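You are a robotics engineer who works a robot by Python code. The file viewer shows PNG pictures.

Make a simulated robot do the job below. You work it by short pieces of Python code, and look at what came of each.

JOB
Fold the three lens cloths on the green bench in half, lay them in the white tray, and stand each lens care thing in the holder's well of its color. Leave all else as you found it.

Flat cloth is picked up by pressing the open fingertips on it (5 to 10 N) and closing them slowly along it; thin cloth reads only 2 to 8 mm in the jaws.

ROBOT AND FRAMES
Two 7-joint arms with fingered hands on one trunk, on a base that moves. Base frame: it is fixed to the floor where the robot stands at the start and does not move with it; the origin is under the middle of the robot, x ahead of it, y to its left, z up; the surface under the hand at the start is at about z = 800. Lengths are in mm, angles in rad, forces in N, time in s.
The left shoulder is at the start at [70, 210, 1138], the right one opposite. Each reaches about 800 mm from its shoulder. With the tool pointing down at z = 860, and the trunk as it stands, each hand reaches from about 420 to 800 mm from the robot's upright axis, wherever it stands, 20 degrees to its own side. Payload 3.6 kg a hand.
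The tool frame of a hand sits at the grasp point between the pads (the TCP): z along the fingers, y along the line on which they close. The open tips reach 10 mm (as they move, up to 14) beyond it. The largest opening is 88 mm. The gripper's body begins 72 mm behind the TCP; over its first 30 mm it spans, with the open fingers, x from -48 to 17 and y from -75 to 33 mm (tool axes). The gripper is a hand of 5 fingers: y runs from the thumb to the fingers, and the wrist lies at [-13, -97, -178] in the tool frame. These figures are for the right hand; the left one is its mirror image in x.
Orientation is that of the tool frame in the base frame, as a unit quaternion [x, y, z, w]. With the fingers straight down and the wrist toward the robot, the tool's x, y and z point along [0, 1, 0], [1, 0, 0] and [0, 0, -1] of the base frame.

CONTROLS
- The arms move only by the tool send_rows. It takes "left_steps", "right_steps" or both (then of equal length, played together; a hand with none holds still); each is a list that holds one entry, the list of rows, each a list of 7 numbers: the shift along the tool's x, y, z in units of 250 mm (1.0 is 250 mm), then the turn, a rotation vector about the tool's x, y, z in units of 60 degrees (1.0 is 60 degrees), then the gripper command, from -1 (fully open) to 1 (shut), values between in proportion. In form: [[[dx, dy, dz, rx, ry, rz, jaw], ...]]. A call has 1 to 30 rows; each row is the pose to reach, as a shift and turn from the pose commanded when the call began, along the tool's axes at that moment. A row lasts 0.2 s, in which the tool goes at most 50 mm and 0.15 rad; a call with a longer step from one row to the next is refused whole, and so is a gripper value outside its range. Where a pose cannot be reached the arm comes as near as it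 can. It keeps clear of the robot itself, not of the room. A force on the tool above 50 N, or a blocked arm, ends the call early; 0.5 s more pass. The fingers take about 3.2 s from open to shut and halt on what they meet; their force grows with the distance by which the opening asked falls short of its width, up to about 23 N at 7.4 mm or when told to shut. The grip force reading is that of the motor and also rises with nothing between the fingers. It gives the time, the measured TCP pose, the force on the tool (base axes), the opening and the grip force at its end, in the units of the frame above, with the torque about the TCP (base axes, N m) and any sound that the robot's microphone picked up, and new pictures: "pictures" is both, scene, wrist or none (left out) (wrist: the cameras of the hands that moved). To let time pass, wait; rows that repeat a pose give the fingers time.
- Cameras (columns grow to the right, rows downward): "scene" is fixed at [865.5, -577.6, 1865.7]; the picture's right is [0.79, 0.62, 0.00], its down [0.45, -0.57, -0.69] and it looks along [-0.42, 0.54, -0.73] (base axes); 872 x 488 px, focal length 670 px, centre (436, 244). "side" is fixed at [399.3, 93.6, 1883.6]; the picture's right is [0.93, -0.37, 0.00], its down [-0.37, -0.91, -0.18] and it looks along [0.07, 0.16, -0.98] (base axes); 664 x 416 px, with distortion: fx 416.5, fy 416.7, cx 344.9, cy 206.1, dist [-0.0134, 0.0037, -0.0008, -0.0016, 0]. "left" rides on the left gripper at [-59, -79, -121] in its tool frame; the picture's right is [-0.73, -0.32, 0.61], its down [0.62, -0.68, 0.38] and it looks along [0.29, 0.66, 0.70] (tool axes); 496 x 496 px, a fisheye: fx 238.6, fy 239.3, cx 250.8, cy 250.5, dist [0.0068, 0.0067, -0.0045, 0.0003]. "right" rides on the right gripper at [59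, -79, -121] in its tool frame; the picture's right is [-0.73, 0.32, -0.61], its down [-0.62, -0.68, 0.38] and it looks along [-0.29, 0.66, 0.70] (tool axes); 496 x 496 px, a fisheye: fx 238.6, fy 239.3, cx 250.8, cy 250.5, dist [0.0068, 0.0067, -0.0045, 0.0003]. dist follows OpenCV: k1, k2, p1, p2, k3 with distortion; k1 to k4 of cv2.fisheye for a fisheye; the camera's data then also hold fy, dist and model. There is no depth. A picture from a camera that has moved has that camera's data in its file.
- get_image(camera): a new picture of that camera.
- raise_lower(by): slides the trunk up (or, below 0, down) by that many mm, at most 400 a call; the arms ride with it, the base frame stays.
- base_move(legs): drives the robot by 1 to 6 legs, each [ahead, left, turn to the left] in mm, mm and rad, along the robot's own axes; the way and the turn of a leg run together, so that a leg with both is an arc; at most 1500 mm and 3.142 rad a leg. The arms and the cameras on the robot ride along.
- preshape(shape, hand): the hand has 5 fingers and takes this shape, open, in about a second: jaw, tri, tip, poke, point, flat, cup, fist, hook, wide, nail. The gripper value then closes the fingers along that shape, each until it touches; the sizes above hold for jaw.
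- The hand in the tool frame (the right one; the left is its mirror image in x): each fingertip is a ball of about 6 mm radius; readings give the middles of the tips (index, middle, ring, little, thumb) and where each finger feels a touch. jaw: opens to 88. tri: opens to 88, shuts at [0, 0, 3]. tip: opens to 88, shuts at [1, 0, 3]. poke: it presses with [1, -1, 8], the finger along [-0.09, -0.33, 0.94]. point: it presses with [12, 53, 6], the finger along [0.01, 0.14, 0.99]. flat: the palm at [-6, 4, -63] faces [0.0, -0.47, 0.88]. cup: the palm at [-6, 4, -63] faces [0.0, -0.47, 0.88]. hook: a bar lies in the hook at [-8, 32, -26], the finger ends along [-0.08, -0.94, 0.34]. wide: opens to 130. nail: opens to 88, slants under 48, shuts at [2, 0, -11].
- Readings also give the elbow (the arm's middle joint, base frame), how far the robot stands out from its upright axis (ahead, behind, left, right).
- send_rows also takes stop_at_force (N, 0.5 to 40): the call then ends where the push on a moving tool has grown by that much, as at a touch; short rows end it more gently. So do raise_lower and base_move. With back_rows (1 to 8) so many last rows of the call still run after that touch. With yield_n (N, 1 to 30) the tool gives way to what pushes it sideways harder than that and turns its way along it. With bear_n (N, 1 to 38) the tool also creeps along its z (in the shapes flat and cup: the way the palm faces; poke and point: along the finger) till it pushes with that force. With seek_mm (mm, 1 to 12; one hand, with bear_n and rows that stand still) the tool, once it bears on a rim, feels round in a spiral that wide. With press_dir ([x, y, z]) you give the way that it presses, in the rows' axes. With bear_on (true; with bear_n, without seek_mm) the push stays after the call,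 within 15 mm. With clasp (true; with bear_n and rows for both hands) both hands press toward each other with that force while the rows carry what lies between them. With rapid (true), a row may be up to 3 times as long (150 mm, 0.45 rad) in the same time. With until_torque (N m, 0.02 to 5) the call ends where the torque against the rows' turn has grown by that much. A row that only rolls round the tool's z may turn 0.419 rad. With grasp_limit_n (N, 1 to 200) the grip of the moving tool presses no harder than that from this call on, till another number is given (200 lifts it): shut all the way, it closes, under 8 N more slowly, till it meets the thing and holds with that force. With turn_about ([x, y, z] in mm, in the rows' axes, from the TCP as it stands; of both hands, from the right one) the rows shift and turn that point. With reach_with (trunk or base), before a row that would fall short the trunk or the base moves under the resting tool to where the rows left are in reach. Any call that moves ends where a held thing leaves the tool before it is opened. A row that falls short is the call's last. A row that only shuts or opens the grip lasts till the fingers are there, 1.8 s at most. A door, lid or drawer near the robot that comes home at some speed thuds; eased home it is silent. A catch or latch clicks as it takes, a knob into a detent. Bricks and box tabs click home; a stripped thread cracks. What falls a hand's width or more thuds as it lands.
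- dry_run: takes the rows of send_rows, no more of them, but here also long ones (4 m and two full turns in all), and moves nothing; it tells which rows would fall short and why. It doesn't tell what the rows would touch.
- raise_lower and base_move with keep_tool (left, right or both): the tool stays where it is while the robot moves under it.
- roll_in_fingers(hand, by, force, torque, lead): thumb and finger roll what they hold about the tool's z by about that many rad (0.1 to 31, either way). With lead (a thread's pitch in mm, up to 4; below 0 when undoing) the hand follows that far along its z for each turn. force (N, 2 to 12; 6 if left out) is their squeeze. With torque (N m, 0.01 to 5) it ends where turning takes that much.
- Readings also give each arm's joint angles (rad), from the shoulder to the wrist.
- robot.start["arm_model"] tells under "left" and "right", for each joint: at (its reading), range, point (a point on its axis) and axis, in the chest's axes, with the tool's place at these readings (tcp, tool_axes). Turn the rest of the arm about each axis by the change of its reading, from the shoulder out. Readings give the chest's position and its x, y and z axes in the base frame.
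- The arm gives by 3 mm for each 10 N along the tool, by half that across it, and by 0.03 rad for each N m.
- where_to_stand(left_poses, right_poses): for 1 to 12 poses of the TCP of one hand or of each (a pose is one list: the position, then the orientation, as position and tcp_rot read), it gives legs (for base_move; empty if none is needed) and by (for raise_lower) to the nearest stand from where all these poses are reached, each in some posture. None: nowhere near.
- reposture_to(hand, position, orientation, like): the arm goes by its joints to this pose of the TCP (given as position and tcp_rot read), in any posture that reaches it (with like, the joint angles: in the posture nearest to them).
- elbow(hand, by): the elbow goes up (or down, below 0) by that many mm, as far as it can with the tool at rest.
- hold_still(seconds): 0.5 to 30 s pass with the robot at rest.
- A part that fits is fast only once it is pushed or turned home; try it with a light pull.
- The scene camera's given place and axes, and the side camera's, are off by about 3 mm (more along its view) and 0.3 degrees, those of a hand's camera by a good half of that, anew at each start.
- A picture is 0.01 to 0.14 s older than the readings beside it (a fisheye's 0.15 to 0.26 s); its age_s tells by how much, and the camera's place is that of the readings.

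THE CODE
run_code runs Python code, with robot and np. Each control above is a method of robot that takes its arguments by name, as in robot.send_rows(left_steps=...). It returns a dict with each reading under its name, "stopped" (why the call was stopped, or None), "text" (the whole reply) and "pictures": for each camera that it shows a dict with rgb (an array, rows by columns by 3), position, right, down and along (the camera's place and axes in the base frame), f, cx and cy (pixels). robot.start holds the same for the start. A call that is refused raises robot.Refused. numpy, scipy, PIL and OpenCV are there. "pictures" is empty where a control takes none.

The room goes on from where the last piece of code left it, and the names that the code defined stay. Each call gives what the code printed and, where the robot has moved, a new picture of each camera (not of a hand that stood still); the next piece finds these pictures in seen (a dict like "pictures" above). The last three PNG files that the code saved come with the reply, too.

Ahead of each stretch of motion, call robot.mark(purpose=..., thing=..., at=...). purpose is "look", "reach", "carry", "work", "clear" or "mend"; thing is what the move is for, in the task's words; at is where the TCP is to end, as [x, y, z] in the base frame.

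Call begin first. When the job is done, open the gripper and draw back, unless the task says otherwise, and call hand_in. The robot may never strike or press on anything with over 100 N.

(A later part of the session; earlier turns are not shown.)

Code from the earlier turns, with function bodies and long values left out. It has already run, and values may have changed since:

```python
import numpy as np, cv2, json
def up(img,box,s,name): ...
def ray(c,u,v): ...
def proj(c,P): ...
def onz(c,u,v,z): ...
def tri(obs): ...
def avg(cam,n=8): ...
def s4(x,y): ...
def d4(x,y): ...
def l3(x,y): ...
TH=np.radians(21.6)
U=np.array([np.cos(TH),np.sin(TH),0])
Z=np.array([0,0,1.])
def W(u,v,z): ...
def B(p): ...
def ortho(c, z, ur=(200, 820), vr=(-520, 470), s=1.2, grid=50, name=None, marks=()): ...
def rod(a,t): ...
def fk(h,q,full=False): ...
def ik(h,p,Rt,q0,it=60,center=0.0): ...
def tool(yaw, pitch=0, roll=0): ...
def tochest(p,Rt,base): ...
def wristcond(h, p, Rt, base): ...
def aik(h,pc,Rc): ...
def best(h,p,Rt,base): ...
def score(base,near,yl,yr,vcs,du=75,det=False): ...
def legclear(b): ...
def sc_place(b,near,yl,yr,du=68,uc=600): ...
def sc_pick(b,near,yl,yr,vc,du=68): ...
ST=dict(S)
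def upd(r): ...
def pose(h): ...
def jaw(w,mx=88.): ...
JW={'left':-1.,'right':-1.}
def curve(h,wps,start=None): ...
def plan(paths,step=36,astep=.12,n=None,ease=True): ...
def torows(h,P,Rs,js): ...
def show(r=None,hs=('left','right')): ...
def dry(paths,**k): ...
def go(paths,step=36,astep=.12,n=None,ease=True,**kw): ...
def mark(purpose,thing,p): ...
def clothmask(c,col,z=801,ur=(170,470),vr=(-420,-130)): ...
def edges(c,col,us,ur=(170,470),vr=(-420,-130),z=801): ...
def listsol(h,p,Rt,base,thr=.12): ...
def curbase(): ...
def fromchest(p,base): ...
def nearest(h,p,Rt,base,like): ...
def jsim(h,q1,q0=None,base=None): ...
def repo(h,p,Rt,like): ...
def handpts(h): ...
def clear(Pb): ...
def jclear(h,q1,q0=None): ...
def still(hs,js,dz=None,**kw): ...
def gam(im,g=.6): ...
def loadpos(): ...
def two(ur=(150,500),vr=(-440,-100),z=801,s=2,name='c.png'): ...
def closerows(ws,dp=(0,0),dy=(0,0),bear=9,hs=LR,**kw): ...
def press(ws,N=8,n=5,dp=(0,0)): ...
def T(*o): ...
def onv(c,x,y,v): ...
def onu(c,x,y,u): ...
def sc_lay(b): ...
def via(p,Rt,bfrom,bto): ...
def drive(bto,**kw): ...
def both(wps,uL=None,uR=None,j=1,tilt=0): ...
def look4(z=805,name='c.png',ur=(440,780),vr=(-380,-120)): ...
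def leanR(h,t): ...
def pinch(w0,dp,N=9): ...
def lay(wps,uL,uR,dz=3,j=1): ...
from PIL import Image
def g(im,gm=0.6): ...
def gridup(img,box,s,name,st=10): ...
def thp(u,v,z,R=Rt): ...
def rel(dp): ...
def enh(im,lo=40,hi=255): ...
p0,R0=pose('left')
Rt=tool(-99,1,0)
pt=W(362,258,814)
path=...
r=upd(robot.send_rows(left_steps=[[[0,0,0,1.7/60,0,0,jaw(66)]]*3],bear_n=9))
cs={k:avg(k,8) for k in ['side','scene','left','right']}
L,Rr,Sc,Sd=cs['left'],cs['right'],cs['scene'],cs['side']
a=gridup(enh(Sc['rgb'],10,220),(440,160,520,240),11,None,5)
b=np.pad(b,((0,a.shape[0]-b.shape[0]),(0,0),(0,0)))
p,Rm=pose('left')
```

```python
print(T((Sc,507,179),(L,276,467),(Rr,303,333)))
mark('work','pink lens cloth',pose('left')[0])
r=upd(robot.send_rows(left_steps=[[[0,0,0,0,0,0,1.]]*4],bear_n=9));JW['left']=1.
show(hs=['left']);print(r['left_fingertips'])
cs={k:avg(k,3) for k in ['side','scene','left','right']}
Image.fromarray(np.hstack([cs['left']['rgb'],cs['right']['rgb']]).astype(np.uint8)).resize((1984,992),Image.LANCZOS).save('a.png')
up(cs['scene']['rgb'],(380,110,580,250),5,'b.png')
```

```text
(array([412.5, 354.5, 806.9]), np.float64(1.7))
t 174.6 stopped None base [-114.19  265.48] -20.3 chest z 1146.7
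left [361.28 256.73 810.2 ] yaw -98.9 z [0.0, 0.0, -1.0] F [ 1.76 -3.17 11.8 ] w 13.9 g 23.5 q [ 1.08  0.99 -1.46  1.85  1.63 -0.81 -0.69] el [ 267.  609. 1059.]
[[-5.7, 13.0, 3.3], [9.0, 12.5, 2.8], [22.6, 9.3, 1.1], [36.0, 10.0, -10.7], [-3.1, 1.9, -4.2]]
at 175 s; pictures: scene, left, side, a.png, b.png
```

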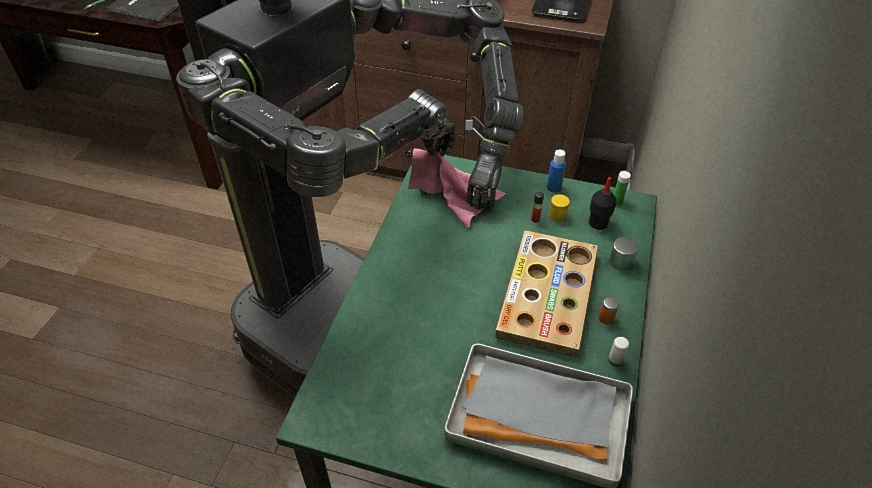

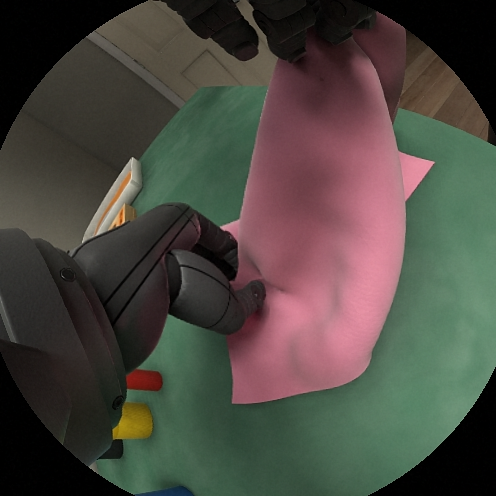

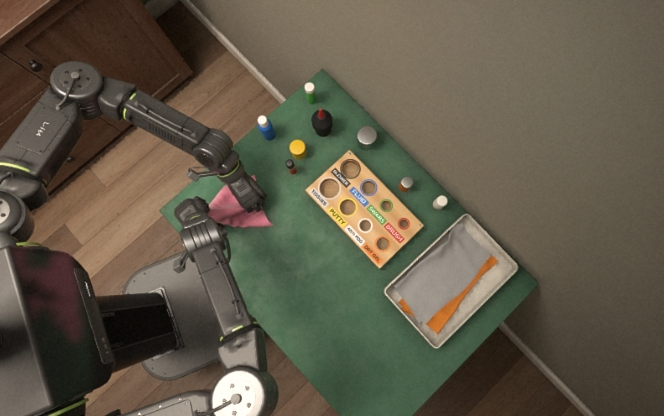

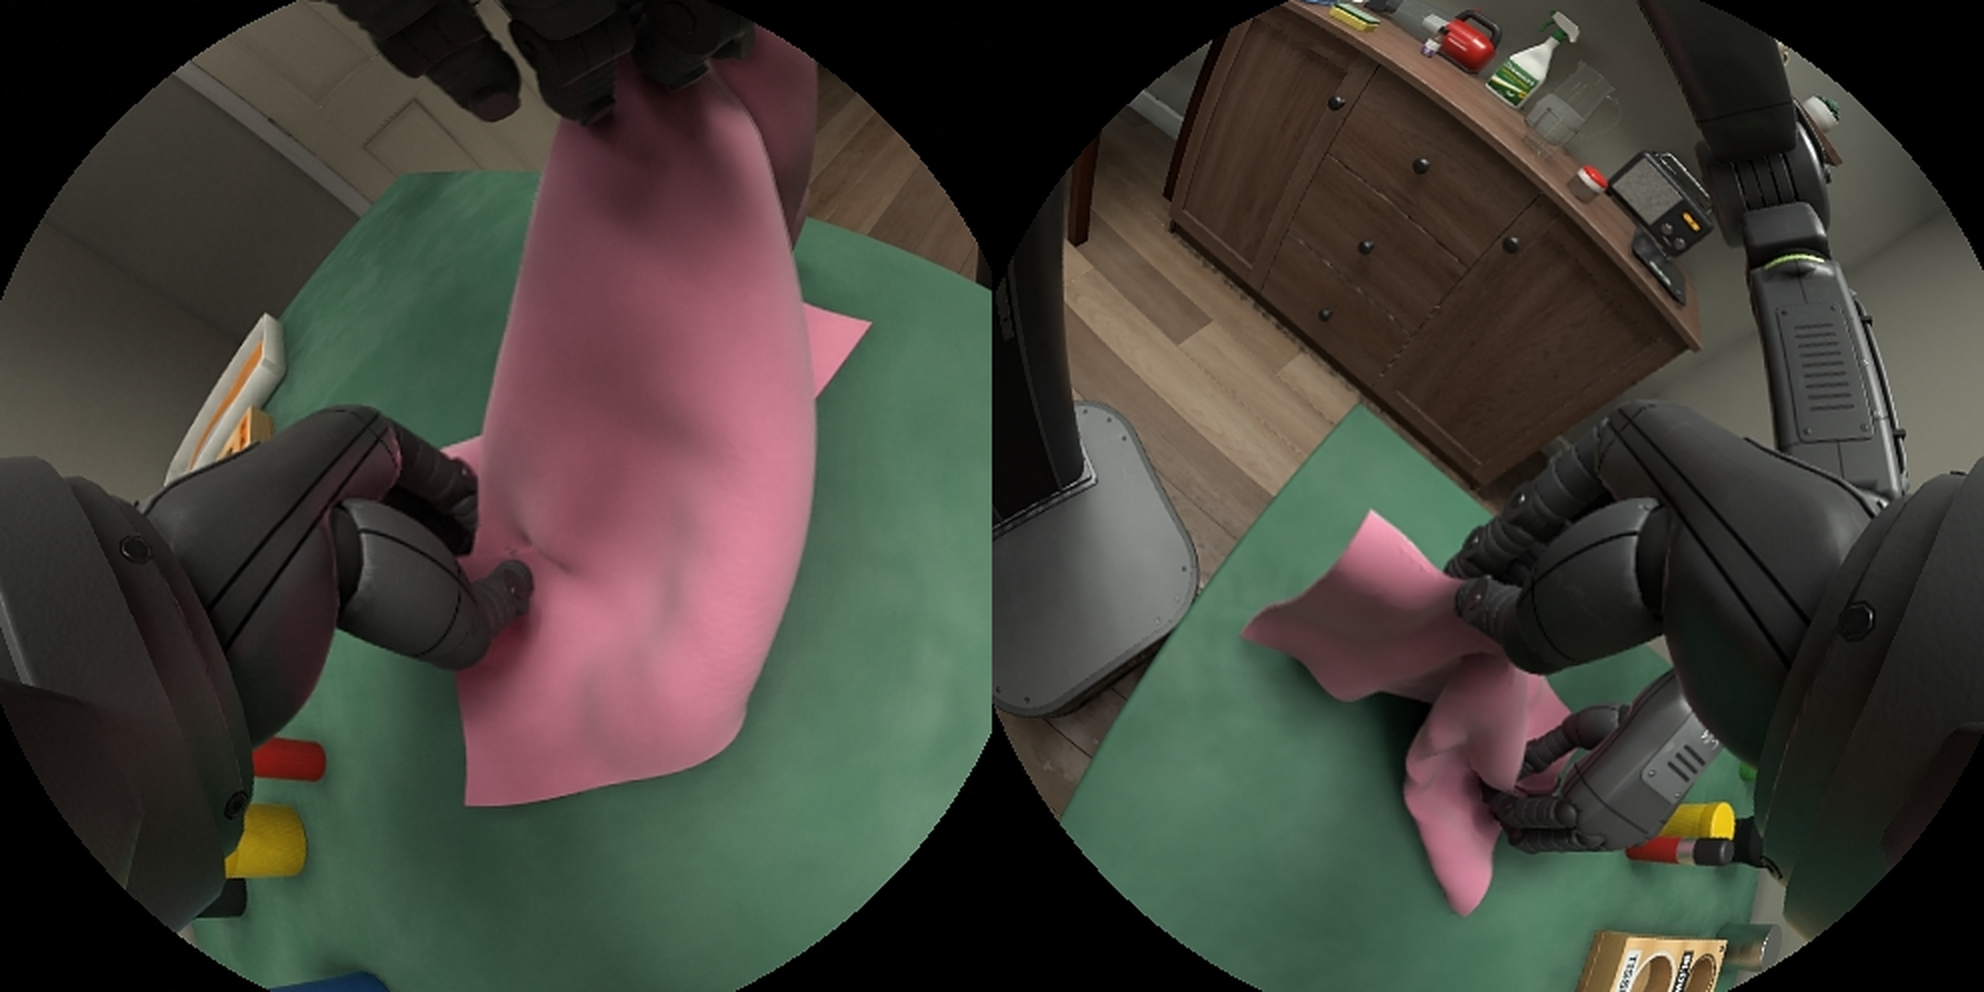

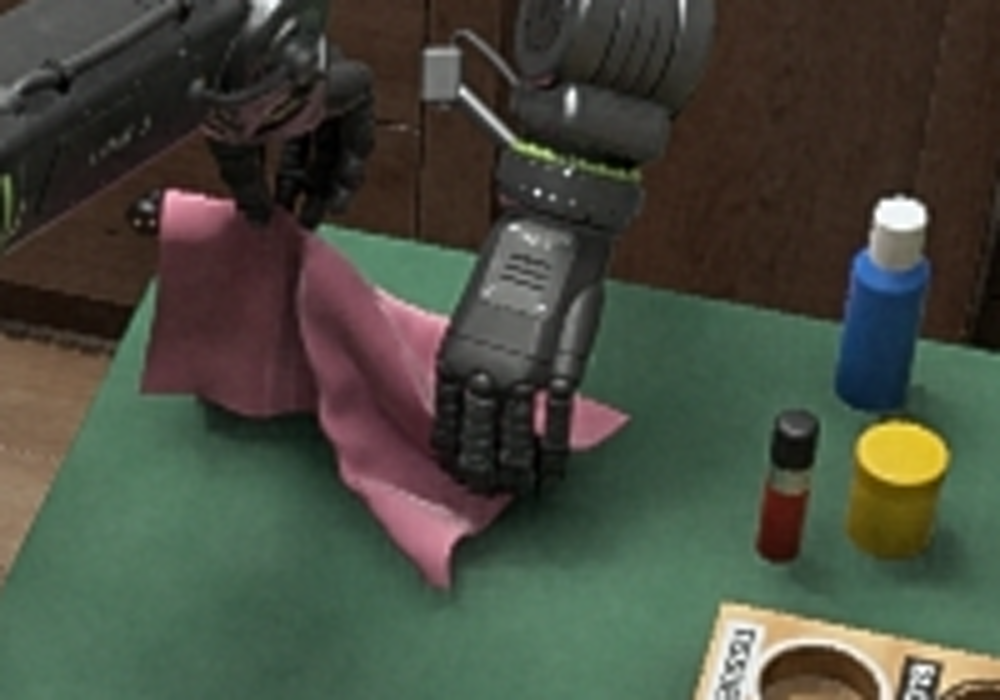

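```python
p0,R0=pose('left')
pt=W(398,268,900)
mark('work','pink lens cloth',pt)
r=go({'left':[(W(366,257,828),R0,1),(W(386,262,865),tool(-96),1),(pt,tool(-92),1)]},step=16)
show(hs=['left']);print(r['left_fingertips'])
cs={k:avg(k,3) for k in ['side','scene','left','right']}
Image.fromarray(np.hstack([cs['left']['rgb'],cs['right']['rgb']]).astype(np.uint8)).resize((1984,992),Image.LANCZOS).save('a.png')
up(cs['scene']['rgb'],(380,110,580,250),5,'b.png')
```

```text
t 177.6 stopped None base [-114.19  265.48] -20.3 chest z 1146.5
left [398.13 269.68 895.8 ] yaw -92.0 z [0.001, 0.006, -1.0] F [-0.22 -0.56 -0.3 ] w 2.6 g 23.0 q [ 1.22  1.05 -1.35  1.87  1.7  -0.97 -0.55] el [ 268.  621. 1091.]
[[-4.1, 12.9, 5.1], [10.0, 2.9, 2.1], [22.3, 1.0, -0.1], [36.0, 3.3, -10.6], [-3.3, 3.0, -1.1]]
at 178 s; pictures: scene, left, side, a.png, b.png
```

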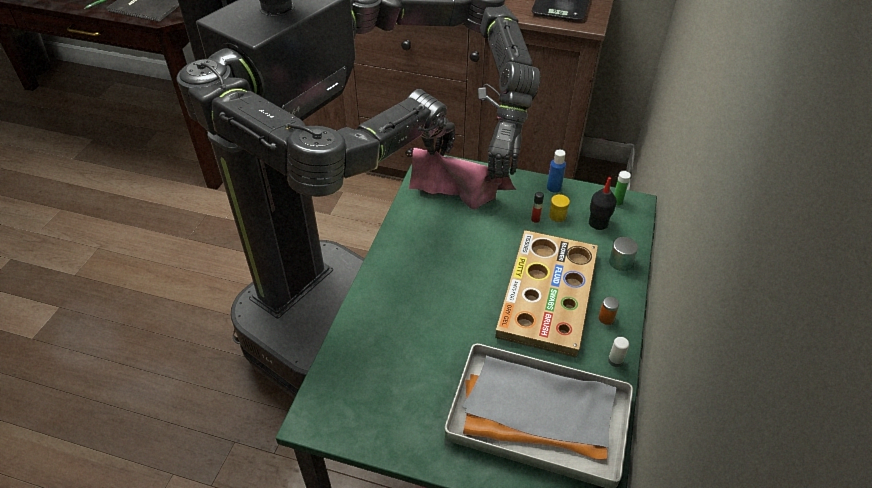

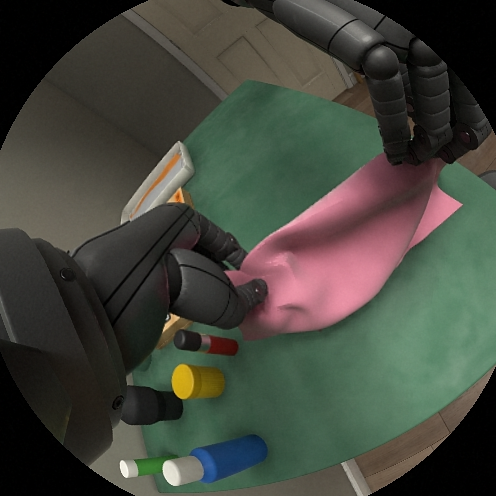

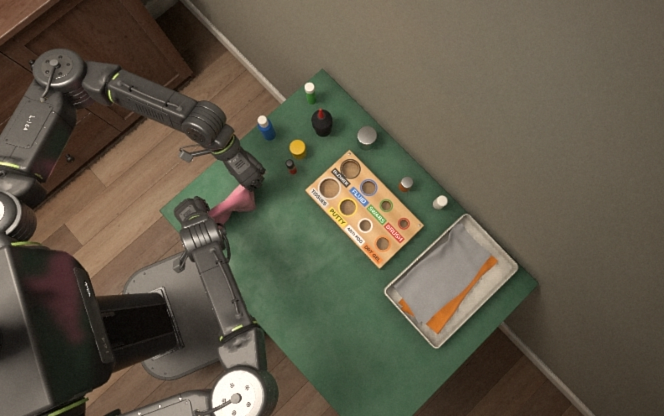

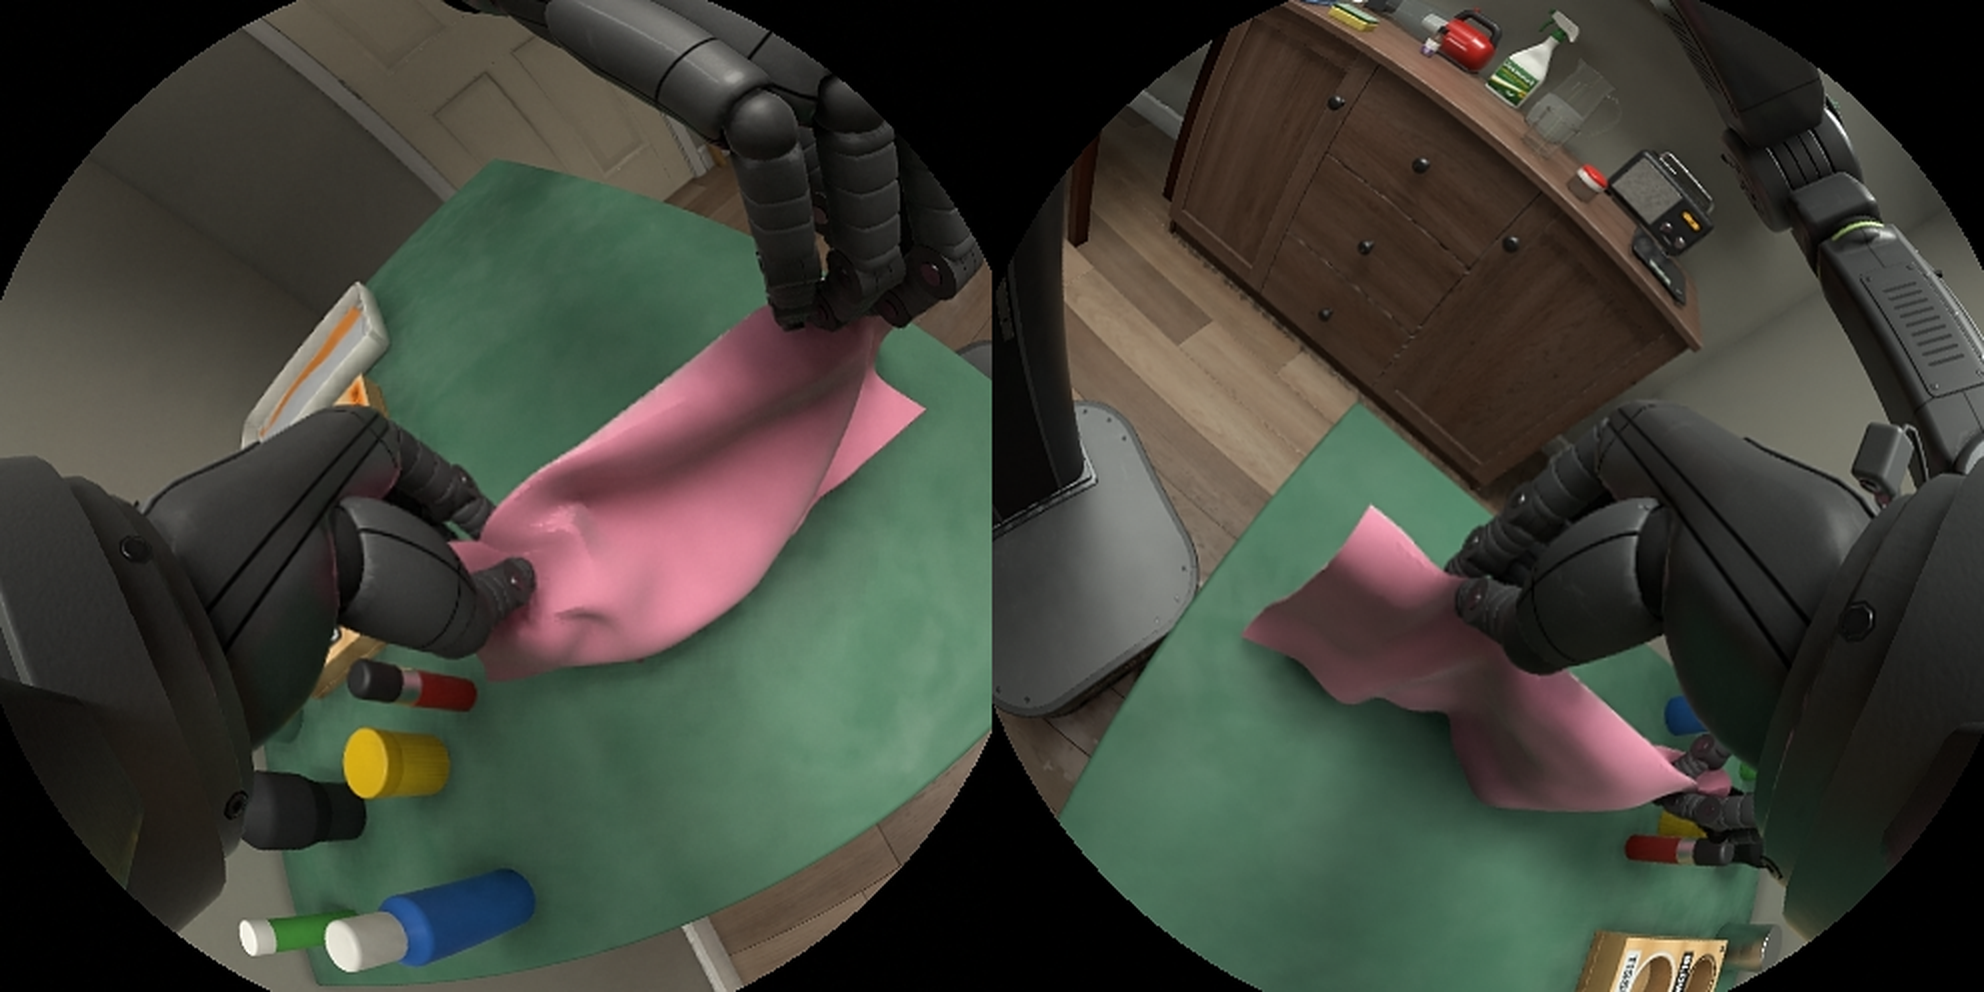

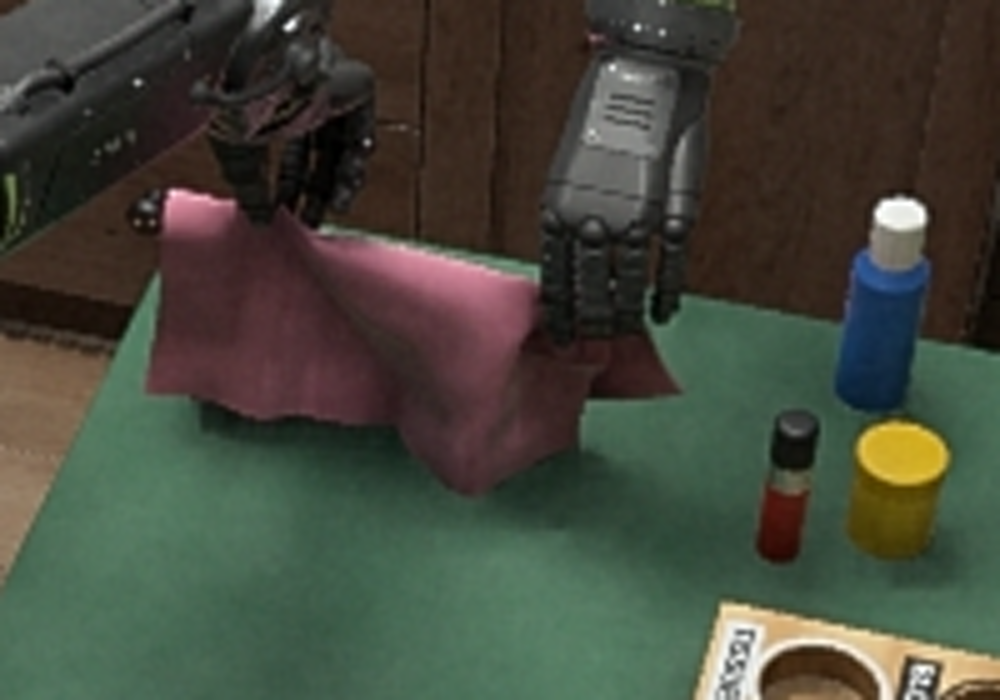

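```python
cb=curbase();print(cb)
for bt in [(112,-28,-25),(120,-30,-25),(125,-40,-22),(130,-50,-20),(115,-40,-20)]:
    b=(*bt,cb[3])
    ms=[]
    for (v,z,t) in [(-312,975,0),(-300,930,0),(-255,880,0),(-210,835,-12)]:
        ms.append((round(best('left',W(686,v,z-10),leanR('left',t),b)[0],2),round(best('right',W(533,v,z),leanR('right',t),b)[0],2)))
    print(bt,round(legclear(b)),ms,[round(legclear(tuple(np.array(cb)*(1-s)+np.array(b)*s))) for s in (0,.2,.4,.6,.8)])
```

```text
(np.float64(-112.4612247060097), np.float64(270.38728323947555), np.float64(-20.33949285071219), np.float64(1146.5))
(112, -28, -25) 46 [(np.float64(0.42), np.float64(0.32)), (np.float64(0.45), np.float64(0.37)), (np.float64(0.54), np.float64(0.49)), (np.float64(0.62), np.float64(0.52))] [25, 11, 39, 79, 104]
(120, -30, -25) 43 [(np.float64(0.46), np.float64(0.34)), (np.float64(0.48), np.float64(0.39)), (np.float64(0.57), np.float64(0.5)), (np.float64(0.65), np.float64(0.52))] [25, 10, 39, 78, 97]
(125, -40, -22) 36 [(np.float64(0.45), np.float64(0.37)), (np.float64(0.48), np.float64(0.42)), (np.float64(0.56), np.float64(0.53)), (np.float64(0.64), np.float64(0.56))] [25, 10, 39, 80, 99]
(130, -50, -20) 29 [(np.float64(0.46), np.float64(0.38)), (np.float64(0.49), np.float64(0.45)), (np.float64(0.57), np.float64(0.53)), (np.float64(0.65), np.float64(0.54))] [25, 10, 40, 84, 97]
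(115, -40, -20) 39 [(np.float64(0.36), np.float64(0.34)), (np.float64(0.39), np.float64(0.42)), (np.float64(0.49), np.float64(0.53)), (np.float64(0.58), np.float64(0.54))] [25, 11, 39, 81, 107]
at 178 s; pictures: none, as the robot has not moved
```

```python
b0=np.array([-114.19,265.48,-20.3,1146.5])
def arcpath(b0,b1,n=21):
    t=np.radians(b1[2]-b0[2]);d=np.array([b1[0]-b0[0],b1[1]-b0[1],0.])
    out=[]
    for s in np.linspace(0,1,n):
        k=(np.sin(s*t/2)/np.sin(t/2)) if abs(t)>1e-5 else s
        q=rod(Z,(s-1)*t/2)@d*k
        out.append((b0[0]+q[0],b0[1]+q[1],b0[2]+np.degrees(t)*s,b0[3]))
    return out
for bt in [(118,-34,-25),(125,-50,-22),(120,-45,-25),(110,-50,-28)]:
    print(bt,[round(legclear(b)) for b in arcpath(b0,bt)])
```

```text
(118, -34, -25) [28, 20, 14, 12, 12, 16, 22, 31, 40, 50, 60, 70, 79, 89, 98, 108, 97, 85, 74, 57, 39]
(125, -50, -22) [28, 20, 15, 13, 14, 18, 25, 34, 45, 55, 66, 76, 87, 97, 108, 110, 96, 78, 60, 43, 26]
(120, -45, -25) [28, 20, 15, 12, 13, 17, 24, 34, 44, 54, 65, 75, 85, 95, 105, 107, 96, 82, 64, 46, 28]
(110, -50, -28) [28, 20, 15, 13, 15, 20, 27, 37, 48, 59, 69, 79, 89, 100, 109, 108, 97, 80, 62, 43, 24]
at 178 s; pictures: none, as the robot has not moved
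```

```python
BT=(120,-32,-25,1146.5)
BM=(-62,130,-21.5,1146.5)
print([round(legclear(b)) for b in arcpath(b0,BM,9)],[round(legclear(b)) for b in arcpath(BM,BT,9)])
pl,Rl=via(W(686,-300,962),tool(-90),b0,BT);pr,Rr_=via(W(533,-300,978),tool(90),b0,BT)
print(B(pl),B(pr))
pL,_=pose('left');pR,_=pose('right')
path={'left':[(W(404,255,935),tool(-90),1),(W(425,170,960),tool(-88),1),(pl,Rl,1)],
      'right':[(W(252,256,951),tool(90),1),(W(272,165,976),tool(92),1),(pr,Rr_,1)]}
d=dry(path)
mark('carry','pink lens cloth',pl)
r=go(path,step=32)
show()
cs={k:avg(k,4) for k in ['side','scene','left','right']}
Image.fromarray(np.hstack([cs['left']['rgb'],cs['right']['rgb']]).astype(np.uint8)).resize((1984,992),Image.LANCZOS).save('a.png')
gridup(cs['scene']['rgb'],(380,140,580,300),6,'b.png')
```

```text
[28, 26, 26, 29, 34, 41, 50, 61, 73] [73, 82, 93, 103, 113, 118, 92, 66, 41]
[471.87  44.76 962.  ] [319.38  32.22 978.  ]
rows 10 every row is in reach
left fingertips at the last pose, as now bent (base frame): [[424.0, 202.0, 956.0], [433.0, 217.0, 959.0], [443.0, 224.0, 961.0], [456.0, 228.0, 971.0], [421.0, 211.0, 963.0]]
right fingertips at the last pose, as now bent (base frame): [[278.0, 150.0, 974.0], [291.0, 158.0, 976.0], [307.0, 157.0, 978.0], [318.0, 165.0, 988.0], [287.0, 146.0, 978.0]]
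t 181.5 stopped None base [-114.19  265.48] -20.3 chest z 1146.8
left [471.24  43.59 960.7 ] yaw -85.5 z [0.001, 0.004, -1.0] F [-0.11 -0.28  0.3 ] w 2.6 g 22.8 q [ 1.45  0.29 -1.36  1.1   1.62 -1.07 -0.4 ] el [ 325.  395. 1117.]
right [320.57  31.93 978.1 ] yaw 94.7 z [0.001, -0.004, -1.0] F [1.45 0.4  0.  ] w 1.3 g 22.9 q [ 1.64  0.61 -1.64  1.52  2.22 -1.28 -1.21] el [  73. -188. 1164.]
at 181 s; pictures: scene, right, left, side, a.png, b.png
```

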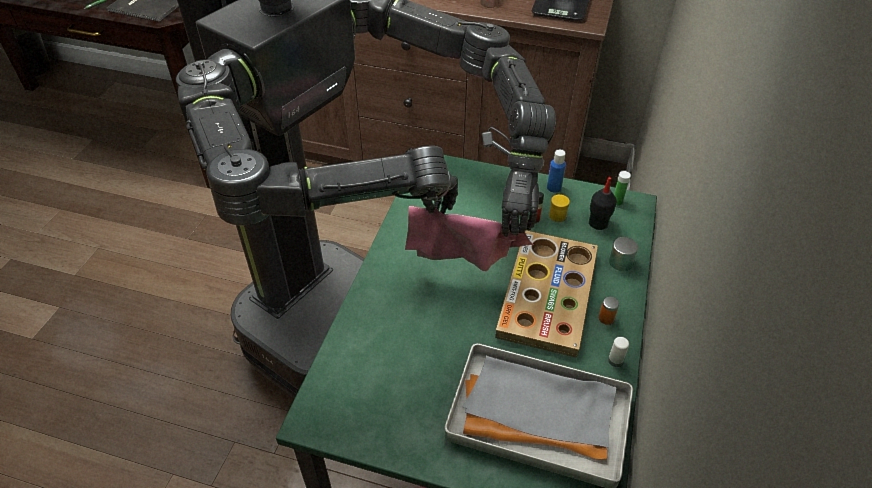

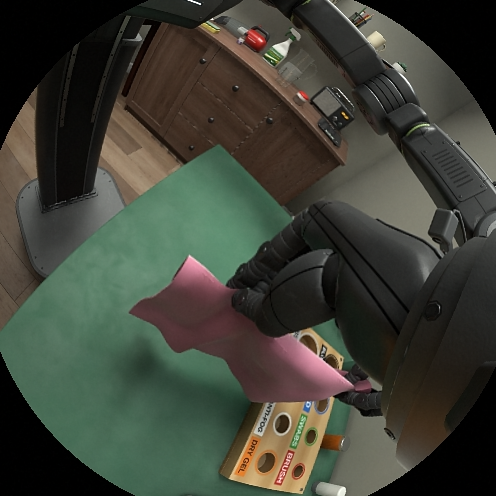

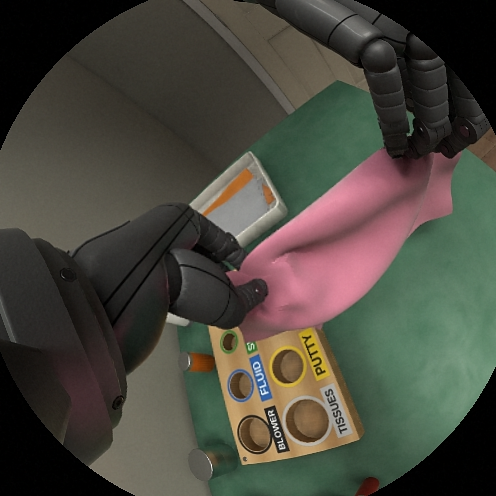

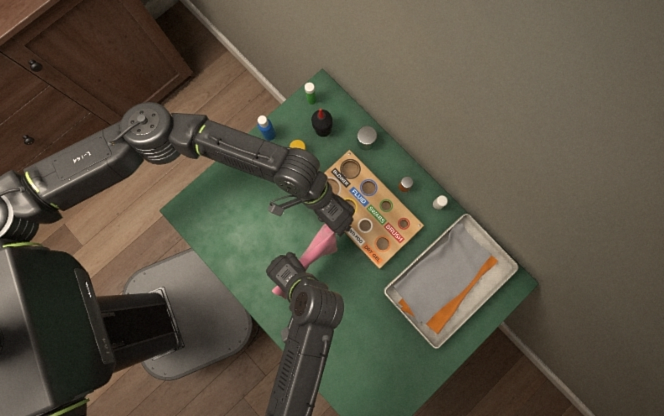

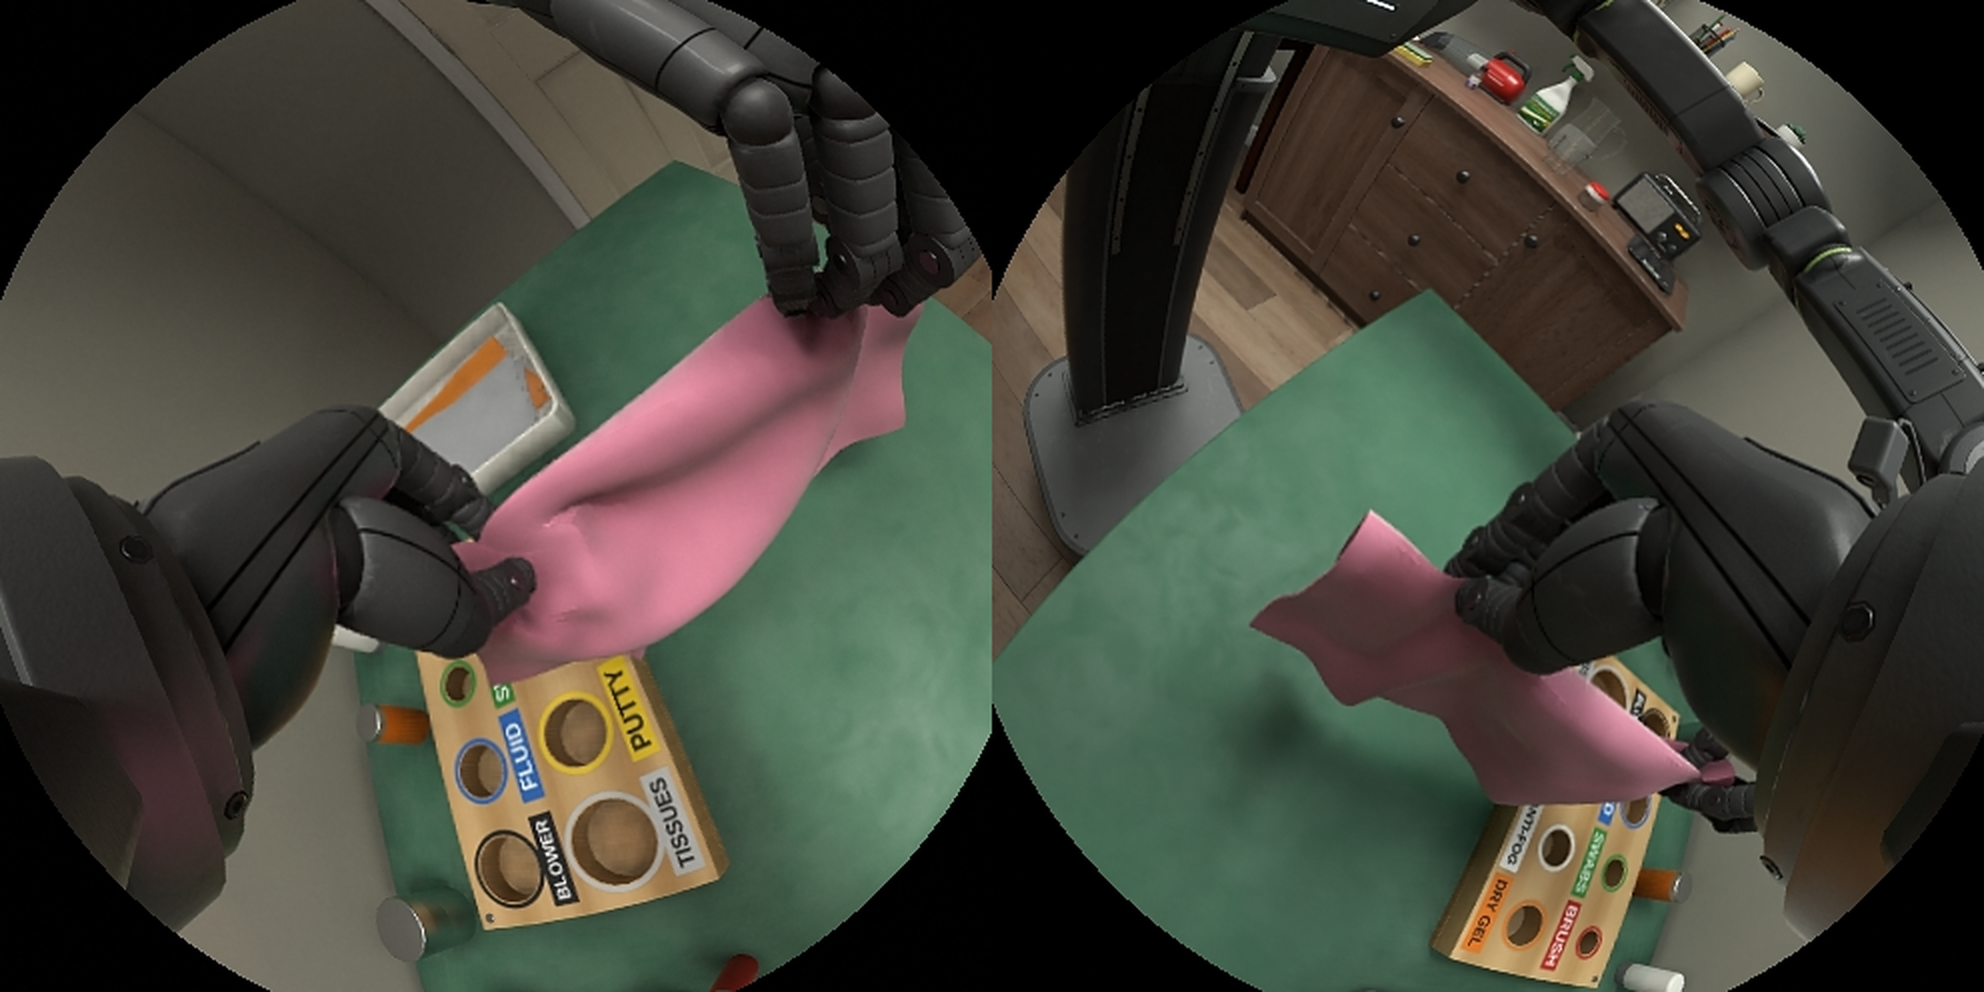

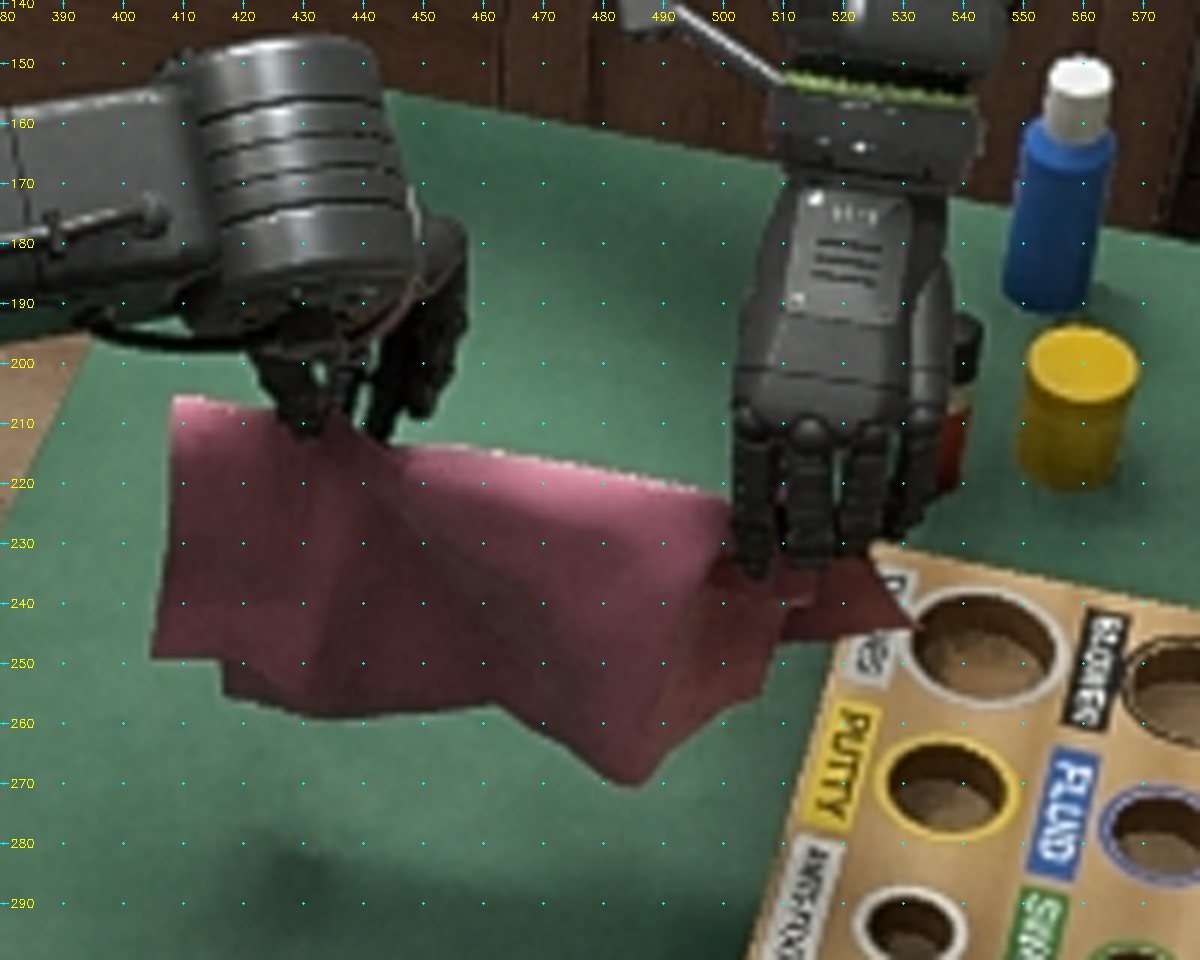

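```python
cs={k:avg(k,8) for k in ['side','scene','left','right']}
L,Rr,Sc,Sd=cs['left'],cs['right'],cs['scene'],cs['side']
a=gridup(g(L['rgb'],.8),(215,130,480,355),4,None,20);b=gridup(g(Rr['rgb'],.7),(120,245,390,415),4,None,20)
a=np.pad(a,((0,0),(0,b.shape[1]-a.shape[1]),(0,0)))
Image.fromarray(np.vstack([a,b])).save('a.png')
a=gridup(g(Sc['rgb'],.55),(455,205,545,280),10,None,5);b=gridup(g(Sd['rgb'],.8),(265,205,355,305),7,None,10)
b=np.pad(b,((0,a.shape[0]-b.shape[0]),(0,0),(0,0)))
Image.fromarray(np.hstack([a,b])).save('c.png')
print('NR',T((Sc,404.7,249),(Rr,130,313)))
print('NL',T((Sc,416.5,255),(L,452,213)))
print('FL',T((Sc,532,244),(L,246,341)))
print('pleat',T((Sc,485,270),(Rr,250,402)))
print('ntop',T((Sc,408.5,206),(Rr,190,256)))
```

```text
NR (array([275.1,  -1.3, 886.6]), np.float64(0.4))
NL (array([290.1,  29.2, 840.2]), np.float64(1.0))
FL (array([518.4,  51.8, 920.2]), np.float64(0.1))
pleat (array([438.4,  -0.2, 872.5]), np.float64(1.7))
ntop (array([277.7,  23.8, 982.4]), np.float64(0.2))
at 181 s; pictures: a.png, c.png
```

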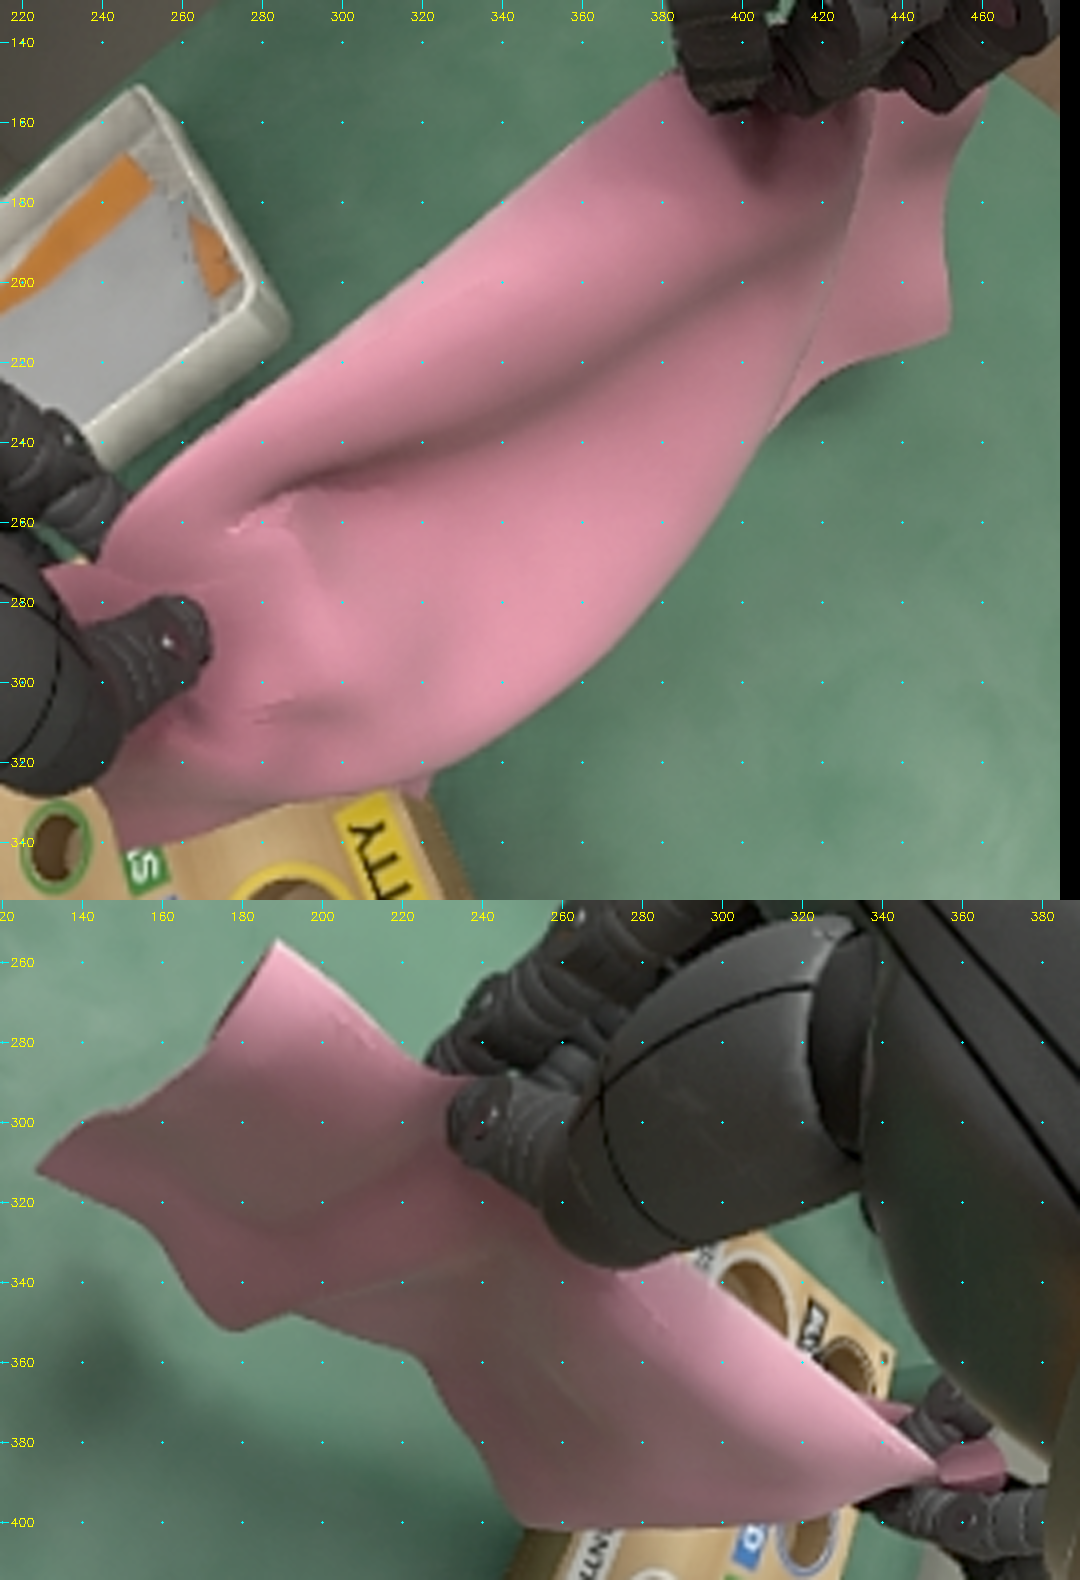

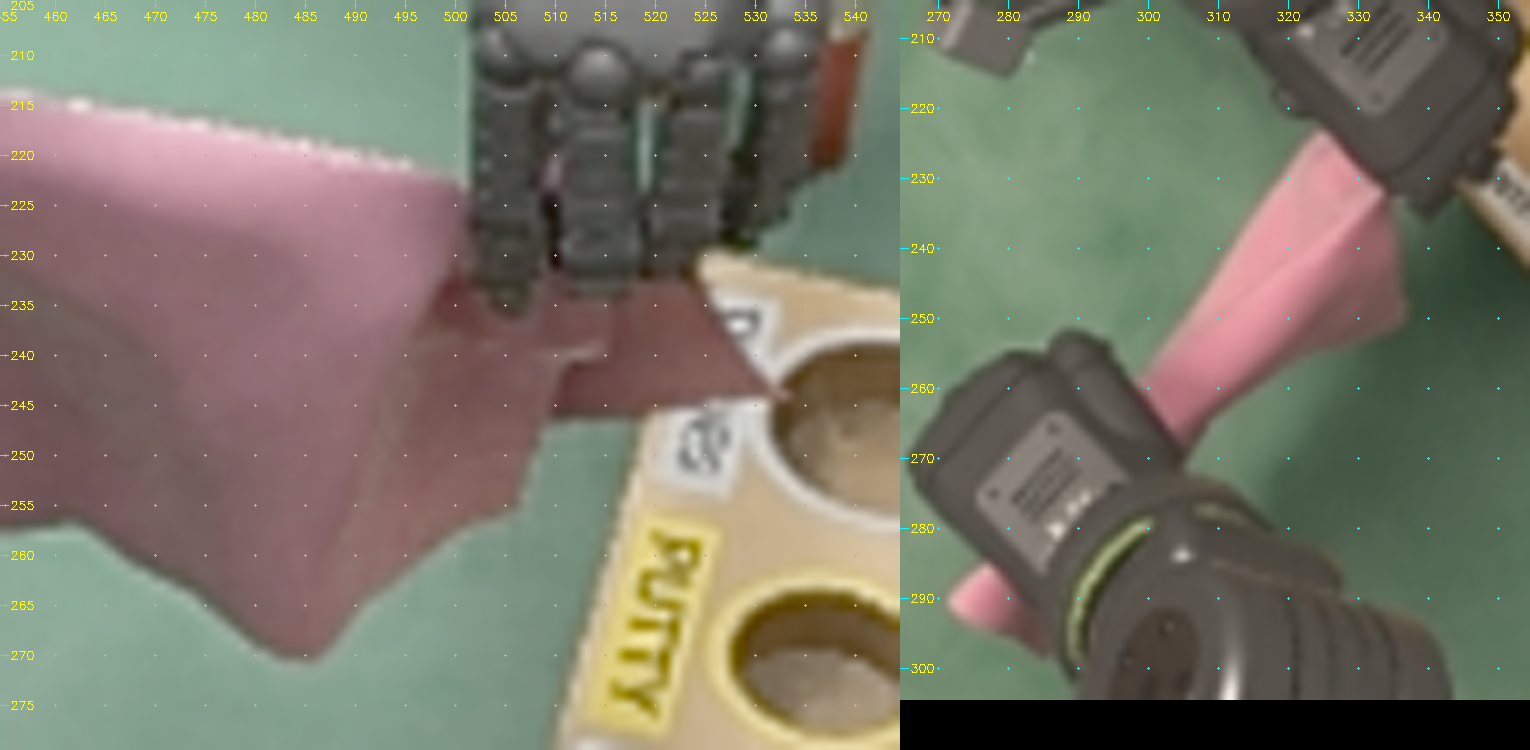

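```python
def drive2(bs,**kw):
    x,y,hd=ST['robot x, y, heading'];legs=[]
    for b in bs:
        t=TH+np.radians(b[2])-hd;w=W(b[0],b[1],0)
        d=rod(Z,-hd-t/2)@(w-np.array([x,y,0]))
        if abs(t)>1e-4:d*=(t/2)/np.sin(t/2)
        legs.append([float(d[0]),float(d[1]),float(t)]);x,y,hd=w[0],w[1],hd+t
    return upd(robot.base_move(legs=legs,**kw))
mark('carry','pink lens cloth',W(686,-300,962))
r=drive2([BM,BT])
show()
cs={k:avg(k,4) for k in ['side','scene','left','right']}
Image.fromarray(np.hstack([cs['left']['rgb'],cs['right']['rgb']]).astype(np.uint8)).resize((1984,992),Image.LANCZOS).save('a.png')
gridup(g(cs['scene']['rgb'],.8),(430,300,680,488),5,'b.png',20)
```

```text
t 185.2 stopped None base [126.26 -31.81] -24.7 chest z 1146.9
left [ 690.32 -298.7   960.9 ] yaw -89.6 z [0.003, 0.004, -1.0] F [ 0.08 -0.35  0.  ] w 2.3 g 23.1 q [ 1.45  0.29 -1.36  1.1   1.62 -1.07 -0.4 ] el [ 571.   61. 1117.]
right [ 539.12 -298.64  978.  ] yaw 90.7 z [-0.0, -0.002, -1.0] F [ 0.99 -0.5  -0.5 ] w 1.3 g 22.6 q [ 1.64  0.61 -1.64  1.52  2.22 -1.28 -1.21] el [ 277. -500. 1164.]
at 186 s; pictures: scene, right, left, side, a.png, b.png
```

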